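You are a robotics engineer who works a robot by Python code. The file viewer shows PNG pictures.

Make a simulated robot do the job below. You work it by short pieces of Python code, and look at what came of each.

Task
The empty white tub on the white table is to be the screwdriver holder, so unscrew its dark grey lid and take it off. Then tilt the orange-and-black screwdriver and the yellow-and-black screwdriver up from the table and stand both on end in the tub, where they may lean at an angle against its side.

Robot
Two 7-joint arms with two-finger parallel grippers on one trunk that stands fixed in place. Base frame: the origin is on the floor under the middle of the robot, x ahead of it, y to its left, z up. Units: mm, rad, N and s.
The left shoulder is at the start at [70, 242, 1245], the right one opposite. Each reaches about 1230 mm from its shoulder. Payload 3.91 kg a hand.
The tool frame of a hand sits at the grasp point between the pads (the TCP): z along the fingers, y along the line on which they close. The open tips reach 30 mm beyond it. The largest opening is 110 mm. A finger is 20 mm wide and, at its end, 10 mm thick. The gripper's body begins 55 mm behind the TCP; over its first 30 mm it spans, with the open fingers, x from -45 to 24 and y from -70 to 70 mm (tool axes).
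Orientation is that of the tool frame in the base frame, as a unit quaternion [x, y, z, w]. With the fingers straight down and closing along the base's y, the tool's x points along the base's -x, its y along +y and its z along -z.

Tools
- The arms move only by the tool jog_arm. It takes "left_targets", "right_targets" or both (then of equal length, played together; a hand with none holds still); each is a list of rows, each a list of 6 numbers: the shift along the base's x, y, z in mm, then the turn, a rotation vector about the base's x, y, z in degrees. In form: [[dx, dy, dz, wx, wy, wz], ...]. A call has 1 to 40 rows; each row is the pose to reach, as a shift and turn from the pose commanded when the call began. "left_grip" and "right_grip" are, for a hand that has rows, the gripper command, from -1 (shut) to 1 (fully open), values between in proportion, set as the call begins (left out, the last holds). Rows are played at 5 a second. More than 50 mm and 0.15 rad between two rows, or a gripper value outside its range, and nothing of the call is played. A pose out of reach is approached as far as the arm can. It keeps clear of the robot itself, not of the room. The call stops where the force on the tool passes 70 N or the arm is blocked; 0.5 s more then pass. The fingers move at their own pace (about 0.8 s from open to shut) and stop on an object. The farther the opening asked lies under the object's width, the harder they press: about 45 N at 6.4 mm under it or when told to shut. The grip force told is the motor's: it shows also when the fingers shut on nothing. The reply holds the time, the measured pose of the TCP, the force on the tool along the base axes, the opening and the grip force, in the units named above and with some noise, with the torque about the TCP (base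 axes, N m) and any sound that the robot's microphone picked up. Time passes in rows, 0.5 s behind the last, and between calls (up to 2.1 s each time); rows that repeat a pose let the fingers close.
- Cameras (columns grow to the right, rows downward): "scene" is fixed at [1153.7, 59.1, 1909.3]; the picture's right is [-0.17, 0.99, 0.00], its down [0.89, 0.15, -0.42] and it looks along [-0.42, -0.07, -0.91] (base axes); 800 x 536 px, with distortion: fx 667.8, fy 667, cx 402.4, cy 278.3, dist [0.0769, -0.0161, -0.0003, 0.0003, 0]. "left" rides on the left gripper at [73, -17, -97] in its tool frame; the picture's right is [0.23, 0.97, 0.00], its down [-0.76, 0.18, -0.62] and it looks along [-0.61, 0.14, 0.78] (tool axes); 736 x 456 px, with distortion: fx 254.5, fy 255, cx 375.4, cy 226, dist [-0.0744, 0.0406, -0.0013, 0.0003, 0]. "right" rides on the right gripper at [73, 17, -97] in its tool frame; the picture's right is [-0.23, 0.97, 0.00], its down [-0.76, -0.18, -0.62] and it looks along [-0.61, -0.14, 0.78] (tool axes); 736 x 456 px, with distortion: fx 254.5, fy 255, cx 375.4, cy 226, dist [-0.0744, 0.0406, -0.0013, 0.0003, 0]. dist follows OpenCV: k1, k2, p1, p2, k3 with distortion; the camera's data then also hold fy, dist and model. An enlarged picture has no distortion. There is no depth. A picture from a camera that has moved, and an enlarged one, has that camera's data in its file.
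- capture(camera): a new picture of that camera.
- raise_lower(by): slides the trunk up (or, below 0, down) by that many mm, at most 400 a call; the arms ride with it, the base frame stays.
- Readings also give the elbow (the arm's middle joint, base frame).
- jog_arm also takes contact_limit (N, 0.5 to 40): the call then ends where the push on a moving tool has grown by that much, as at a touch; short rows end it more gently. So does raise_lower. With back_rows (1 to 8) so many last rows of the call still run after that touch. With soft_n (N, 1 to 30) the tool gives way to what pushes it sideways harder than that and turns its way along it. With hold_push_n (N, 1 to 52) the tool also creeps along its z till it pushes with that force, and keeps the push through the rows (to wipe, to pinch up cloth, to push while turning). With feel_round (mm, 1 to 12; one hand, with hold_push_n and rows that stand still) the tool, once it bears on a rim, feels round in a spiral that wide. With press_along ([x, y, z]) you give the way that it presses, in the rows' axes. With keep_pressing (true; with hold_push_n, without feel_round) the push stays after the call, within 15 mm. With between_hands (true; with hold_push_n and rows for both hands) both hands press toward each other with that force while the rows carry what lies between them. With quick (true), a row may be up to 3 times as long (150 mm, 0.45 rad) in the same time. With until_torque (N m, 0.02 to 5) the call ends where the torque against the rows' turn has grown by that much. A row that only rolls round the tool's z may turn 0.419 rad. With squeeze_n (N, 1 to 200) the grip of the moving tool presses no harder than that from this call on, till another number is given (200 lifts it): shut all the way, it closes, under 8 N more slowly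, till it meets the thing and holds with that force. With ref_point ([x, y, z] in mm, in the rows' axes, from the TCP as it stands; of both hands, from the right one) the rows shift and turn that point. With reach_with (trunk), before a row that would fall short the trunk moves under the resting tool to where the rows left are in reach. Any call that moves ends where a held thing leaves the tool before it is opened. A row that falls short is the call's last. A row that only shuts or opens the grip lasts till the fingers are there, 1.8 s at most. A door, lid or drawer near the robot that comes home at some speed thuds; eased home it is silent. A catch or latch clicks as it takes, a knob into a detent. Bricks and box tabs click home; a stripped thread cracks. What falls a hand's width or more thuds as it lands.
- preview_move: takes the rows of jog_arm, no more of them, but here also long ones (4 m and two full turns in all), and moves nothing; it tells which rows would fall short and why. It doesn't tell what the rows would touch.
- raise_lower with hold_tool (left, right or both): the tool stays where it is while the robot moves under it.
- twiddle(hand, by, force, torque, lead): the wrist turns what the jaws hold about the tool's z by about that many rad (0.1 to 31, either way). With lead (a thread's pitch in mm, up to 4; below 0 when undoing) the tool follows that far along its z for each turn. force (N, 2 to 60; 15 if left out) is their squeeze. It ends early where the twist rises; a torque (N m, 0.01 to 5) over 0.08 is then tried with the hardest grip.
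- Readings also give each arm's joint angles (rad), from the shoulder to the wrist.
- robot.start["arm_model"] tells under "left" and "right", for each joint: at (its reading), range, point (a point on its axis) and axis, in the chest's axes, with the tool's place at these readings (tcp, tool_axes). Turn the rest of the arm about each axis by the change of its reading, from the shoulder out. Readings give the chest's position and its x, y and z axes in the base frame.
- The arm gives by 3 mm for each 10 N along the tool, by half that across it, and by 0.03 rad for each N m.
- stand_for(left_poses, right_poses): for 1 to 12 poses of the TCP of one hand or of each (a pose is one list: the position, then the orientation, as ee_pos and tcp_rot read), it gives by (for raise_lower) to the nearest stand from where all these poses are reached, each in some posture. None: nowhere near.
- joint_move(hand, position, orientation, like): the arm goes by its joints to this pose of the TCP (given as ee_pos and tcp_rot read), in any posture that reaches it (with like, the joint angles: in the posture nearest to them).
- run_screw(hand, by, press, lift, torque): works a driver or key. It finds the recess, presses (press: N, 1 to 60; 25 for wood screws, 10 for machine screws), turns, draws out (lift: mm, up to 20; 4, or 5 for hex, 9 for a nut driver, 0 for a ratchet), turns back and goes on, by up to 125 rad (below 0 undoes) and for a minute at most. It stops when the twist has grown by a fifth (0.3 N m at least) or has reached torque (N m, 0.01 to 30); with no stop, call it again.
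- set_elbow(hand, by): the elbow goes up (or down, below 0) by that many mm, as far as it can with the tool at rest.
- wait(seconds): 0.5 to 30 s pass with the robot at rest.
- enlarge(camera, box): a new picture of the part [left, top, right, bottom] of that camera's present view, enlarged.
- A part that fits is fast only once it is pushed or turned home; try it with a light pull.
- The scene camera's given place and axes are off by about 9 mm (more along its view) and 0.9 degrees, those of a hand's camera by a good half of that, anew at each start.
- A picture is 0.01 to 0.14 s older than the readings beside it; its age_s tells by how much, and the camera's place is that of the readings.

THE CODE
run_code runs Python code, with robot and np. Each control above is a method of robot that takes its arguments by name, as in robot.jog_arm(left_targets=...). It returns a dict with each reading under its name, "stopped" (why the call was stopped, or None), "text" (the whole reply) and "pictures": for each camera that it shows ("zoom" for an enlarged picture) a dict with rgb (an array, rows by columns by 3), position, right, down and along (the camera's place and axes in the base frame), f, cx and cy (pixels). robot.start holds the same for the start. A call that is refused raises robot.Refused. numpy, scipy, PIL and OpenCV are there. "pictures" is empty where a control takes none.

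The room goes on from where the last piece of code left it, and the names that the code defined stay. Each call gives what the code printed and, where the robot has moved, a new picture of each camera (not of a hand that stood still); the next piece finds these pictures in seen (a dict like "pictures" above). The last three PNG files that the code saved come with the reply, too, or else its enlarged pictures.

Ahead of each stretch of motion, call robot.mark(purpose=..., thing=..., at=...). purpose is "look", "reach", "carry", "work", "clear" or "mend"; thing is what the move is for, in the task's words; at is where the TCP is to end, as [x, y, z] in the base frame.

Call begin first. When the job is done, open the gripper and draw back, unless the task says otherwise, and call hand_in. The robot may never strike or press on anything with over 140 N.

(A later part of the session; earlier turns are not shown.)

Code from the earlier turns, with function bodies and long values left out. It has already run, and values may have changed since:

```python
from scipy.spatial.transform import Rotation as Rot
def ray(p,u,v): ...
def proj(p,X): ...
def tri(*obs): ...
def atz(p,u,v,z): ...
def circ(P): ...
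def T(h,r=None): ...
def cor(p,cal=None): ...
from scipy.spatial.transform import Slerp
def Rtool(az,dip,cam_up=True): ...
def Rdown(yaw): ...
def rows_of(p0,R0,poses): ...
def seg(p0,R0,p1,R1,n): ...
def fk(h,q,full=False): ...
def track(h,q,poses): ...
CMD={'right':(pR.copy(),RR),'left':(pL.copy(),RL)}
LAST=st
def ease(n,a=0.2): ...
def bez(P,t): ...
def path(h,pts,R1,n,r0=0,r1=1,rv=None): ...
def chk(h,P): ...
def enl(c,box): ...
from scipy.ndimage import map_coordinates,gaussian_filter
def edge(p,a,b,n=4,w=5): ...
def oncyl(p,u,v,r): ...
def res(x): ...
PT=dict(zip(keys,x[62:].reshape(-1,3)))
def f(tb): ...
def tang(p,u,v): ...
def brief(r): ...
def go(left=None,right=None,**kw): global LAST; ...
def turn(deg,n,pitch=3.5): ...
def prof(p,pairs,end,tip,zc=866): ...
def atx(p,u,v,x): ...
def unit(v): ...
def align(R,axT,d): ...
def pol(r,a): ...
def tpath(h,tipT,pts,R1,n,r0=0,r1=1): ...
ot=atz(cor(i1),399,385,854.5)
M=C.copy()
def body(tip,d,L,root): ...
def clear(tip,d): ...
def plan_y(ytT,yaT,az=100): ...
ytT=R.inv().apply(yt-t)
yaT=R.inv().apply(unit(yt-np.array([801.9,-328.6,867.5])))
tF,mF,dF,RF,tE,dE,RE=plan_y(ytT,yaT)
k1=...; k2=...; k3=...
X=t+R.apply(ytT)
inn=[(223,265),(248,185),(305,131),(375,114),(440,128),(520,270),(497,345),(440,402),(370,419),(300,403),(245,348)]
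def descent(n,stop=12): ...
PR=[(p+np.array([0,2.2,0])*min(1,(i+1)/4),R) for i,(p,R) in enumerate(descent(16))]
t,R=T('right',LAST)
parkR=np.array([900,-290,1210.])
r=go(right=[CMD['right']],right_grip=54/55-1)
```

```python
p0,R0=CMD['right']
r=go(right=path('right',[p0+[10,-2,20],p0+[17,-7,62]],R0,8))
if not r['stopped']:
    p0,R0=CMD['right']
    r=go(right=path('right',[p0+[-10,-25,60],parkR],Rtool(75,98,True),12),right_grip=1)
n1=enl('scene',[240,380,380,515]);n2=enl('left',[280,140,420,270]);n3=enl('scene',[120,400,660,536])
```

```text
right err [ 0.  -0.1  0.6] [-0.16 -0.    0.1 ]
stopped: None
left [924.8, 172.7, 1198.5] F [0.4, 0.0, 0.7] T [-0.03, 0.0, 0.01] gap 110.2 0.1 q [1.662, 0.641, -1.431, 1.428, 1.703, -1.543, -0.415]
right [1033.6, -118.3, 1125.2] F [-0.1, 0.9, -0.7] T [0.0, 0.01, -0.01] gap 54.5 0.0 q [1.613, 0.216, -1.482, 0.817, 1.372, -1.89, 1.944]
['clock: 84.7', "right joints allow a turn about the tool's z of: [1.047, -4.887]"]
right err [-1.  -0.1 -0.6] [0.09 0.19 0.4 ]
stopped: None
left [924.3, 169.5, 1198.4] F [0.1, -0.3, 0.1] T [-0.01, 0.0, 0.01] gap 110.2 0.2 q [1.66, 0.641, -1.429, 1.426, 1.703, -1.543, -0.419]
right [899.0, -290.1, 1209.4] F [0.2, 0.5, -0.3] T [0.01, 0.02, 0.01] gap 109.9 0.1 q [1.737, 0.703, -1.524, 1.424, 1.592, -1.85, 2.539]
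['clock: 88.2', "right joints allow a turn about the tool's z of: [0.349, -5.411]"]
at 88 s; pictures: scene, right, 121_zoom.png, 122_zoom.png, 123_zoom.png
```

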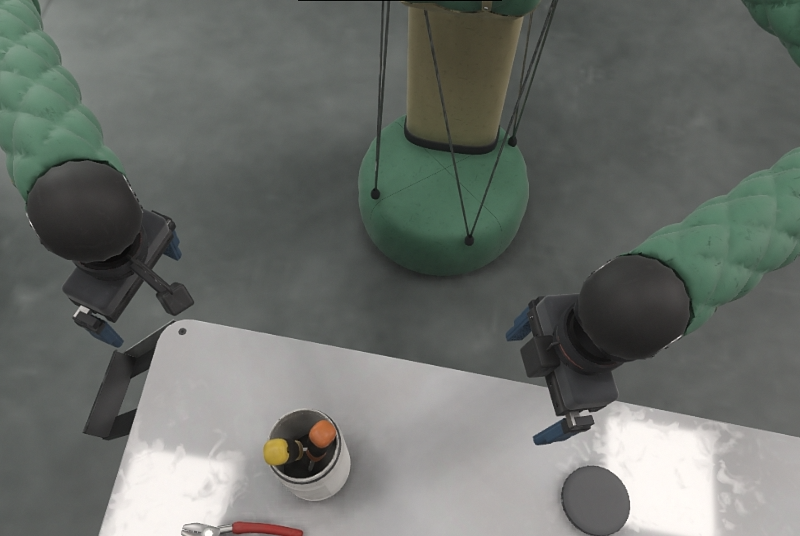

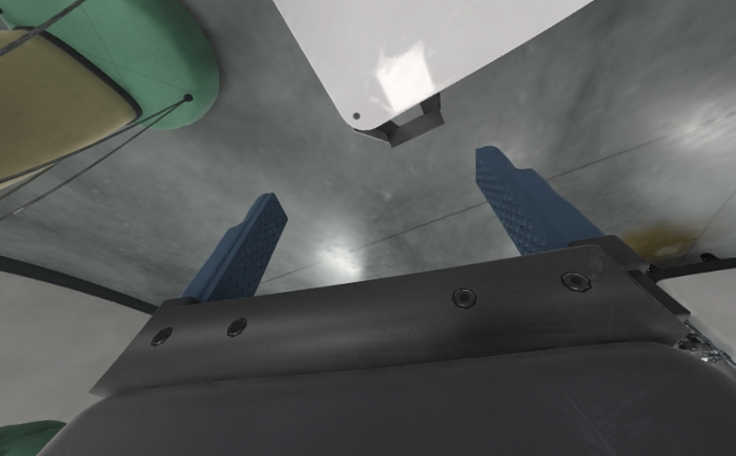

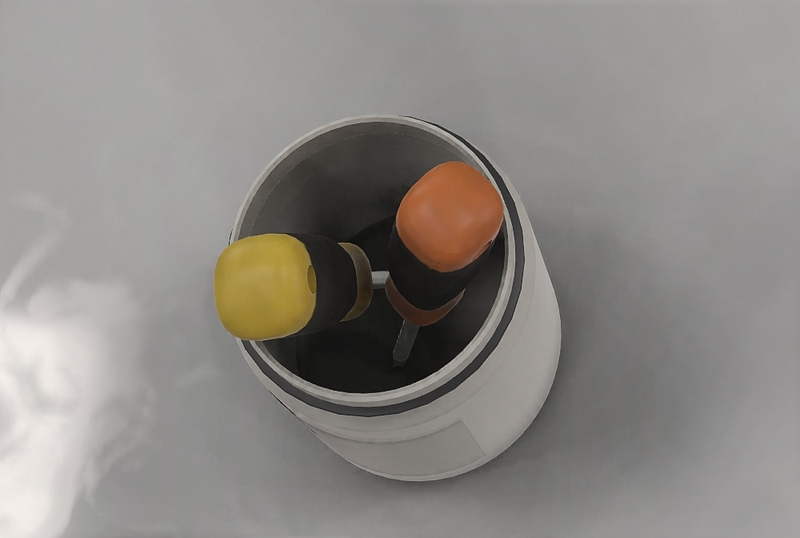

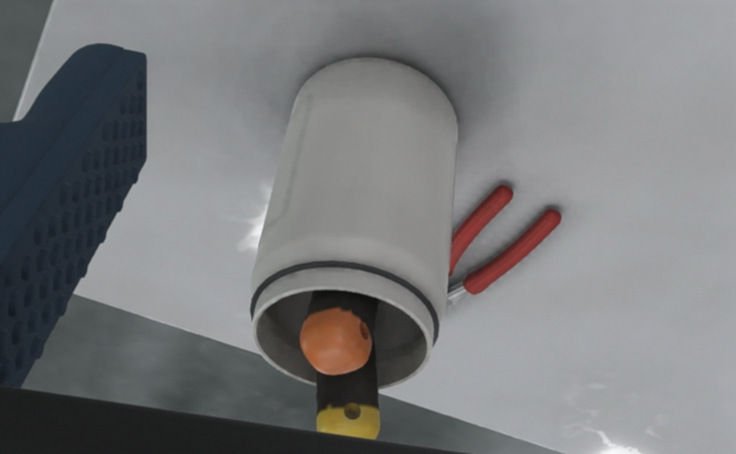

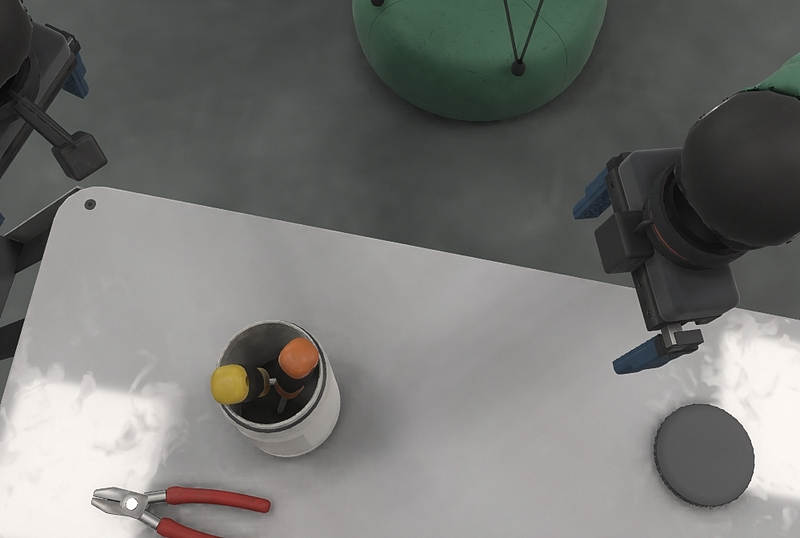

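```python
n4=enl('scene',[240,380,380,515])
print(np.abs(gaussian_filter(n4['rgb'].astype(float)-n1['rgb'],(2,2,0))).max())
yb=atz(cor(n4),264,287,1056);print(yb,np.degrees(np.arctan2(np.linalg.norm(yb[:2]-[985.6,-104]),202)))
ob=atz(cor(n4),450,217,1044);print(ob,np.degrees(np.arctan2(np.linalg.norm(ob[:2]-ot[:2]),190)))
print('pliers pivot',atz(cor(n3),132,503,864.5),PT['piv'])
```

```text
1.4965098438930324
[1029.1 -121.6 1056. ] 13.078071451448745
[ 995.67  -70.81 1044.  ] 12.169908821572758
pliers pivot [1128.37 -226.01  864.5 ] [1128.73 -226.89  864.55]
at 88 s; pictures: 125_zoom.png
```

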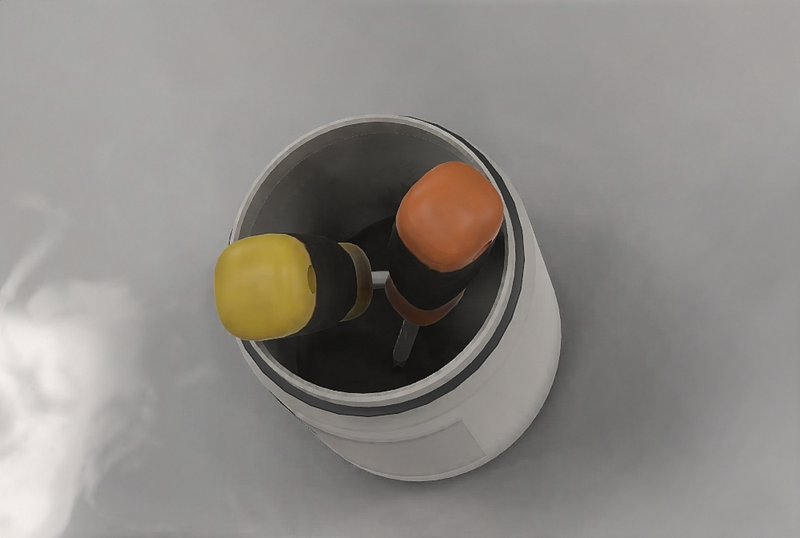

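Request:
hand_in()

```text
Handed in.
```

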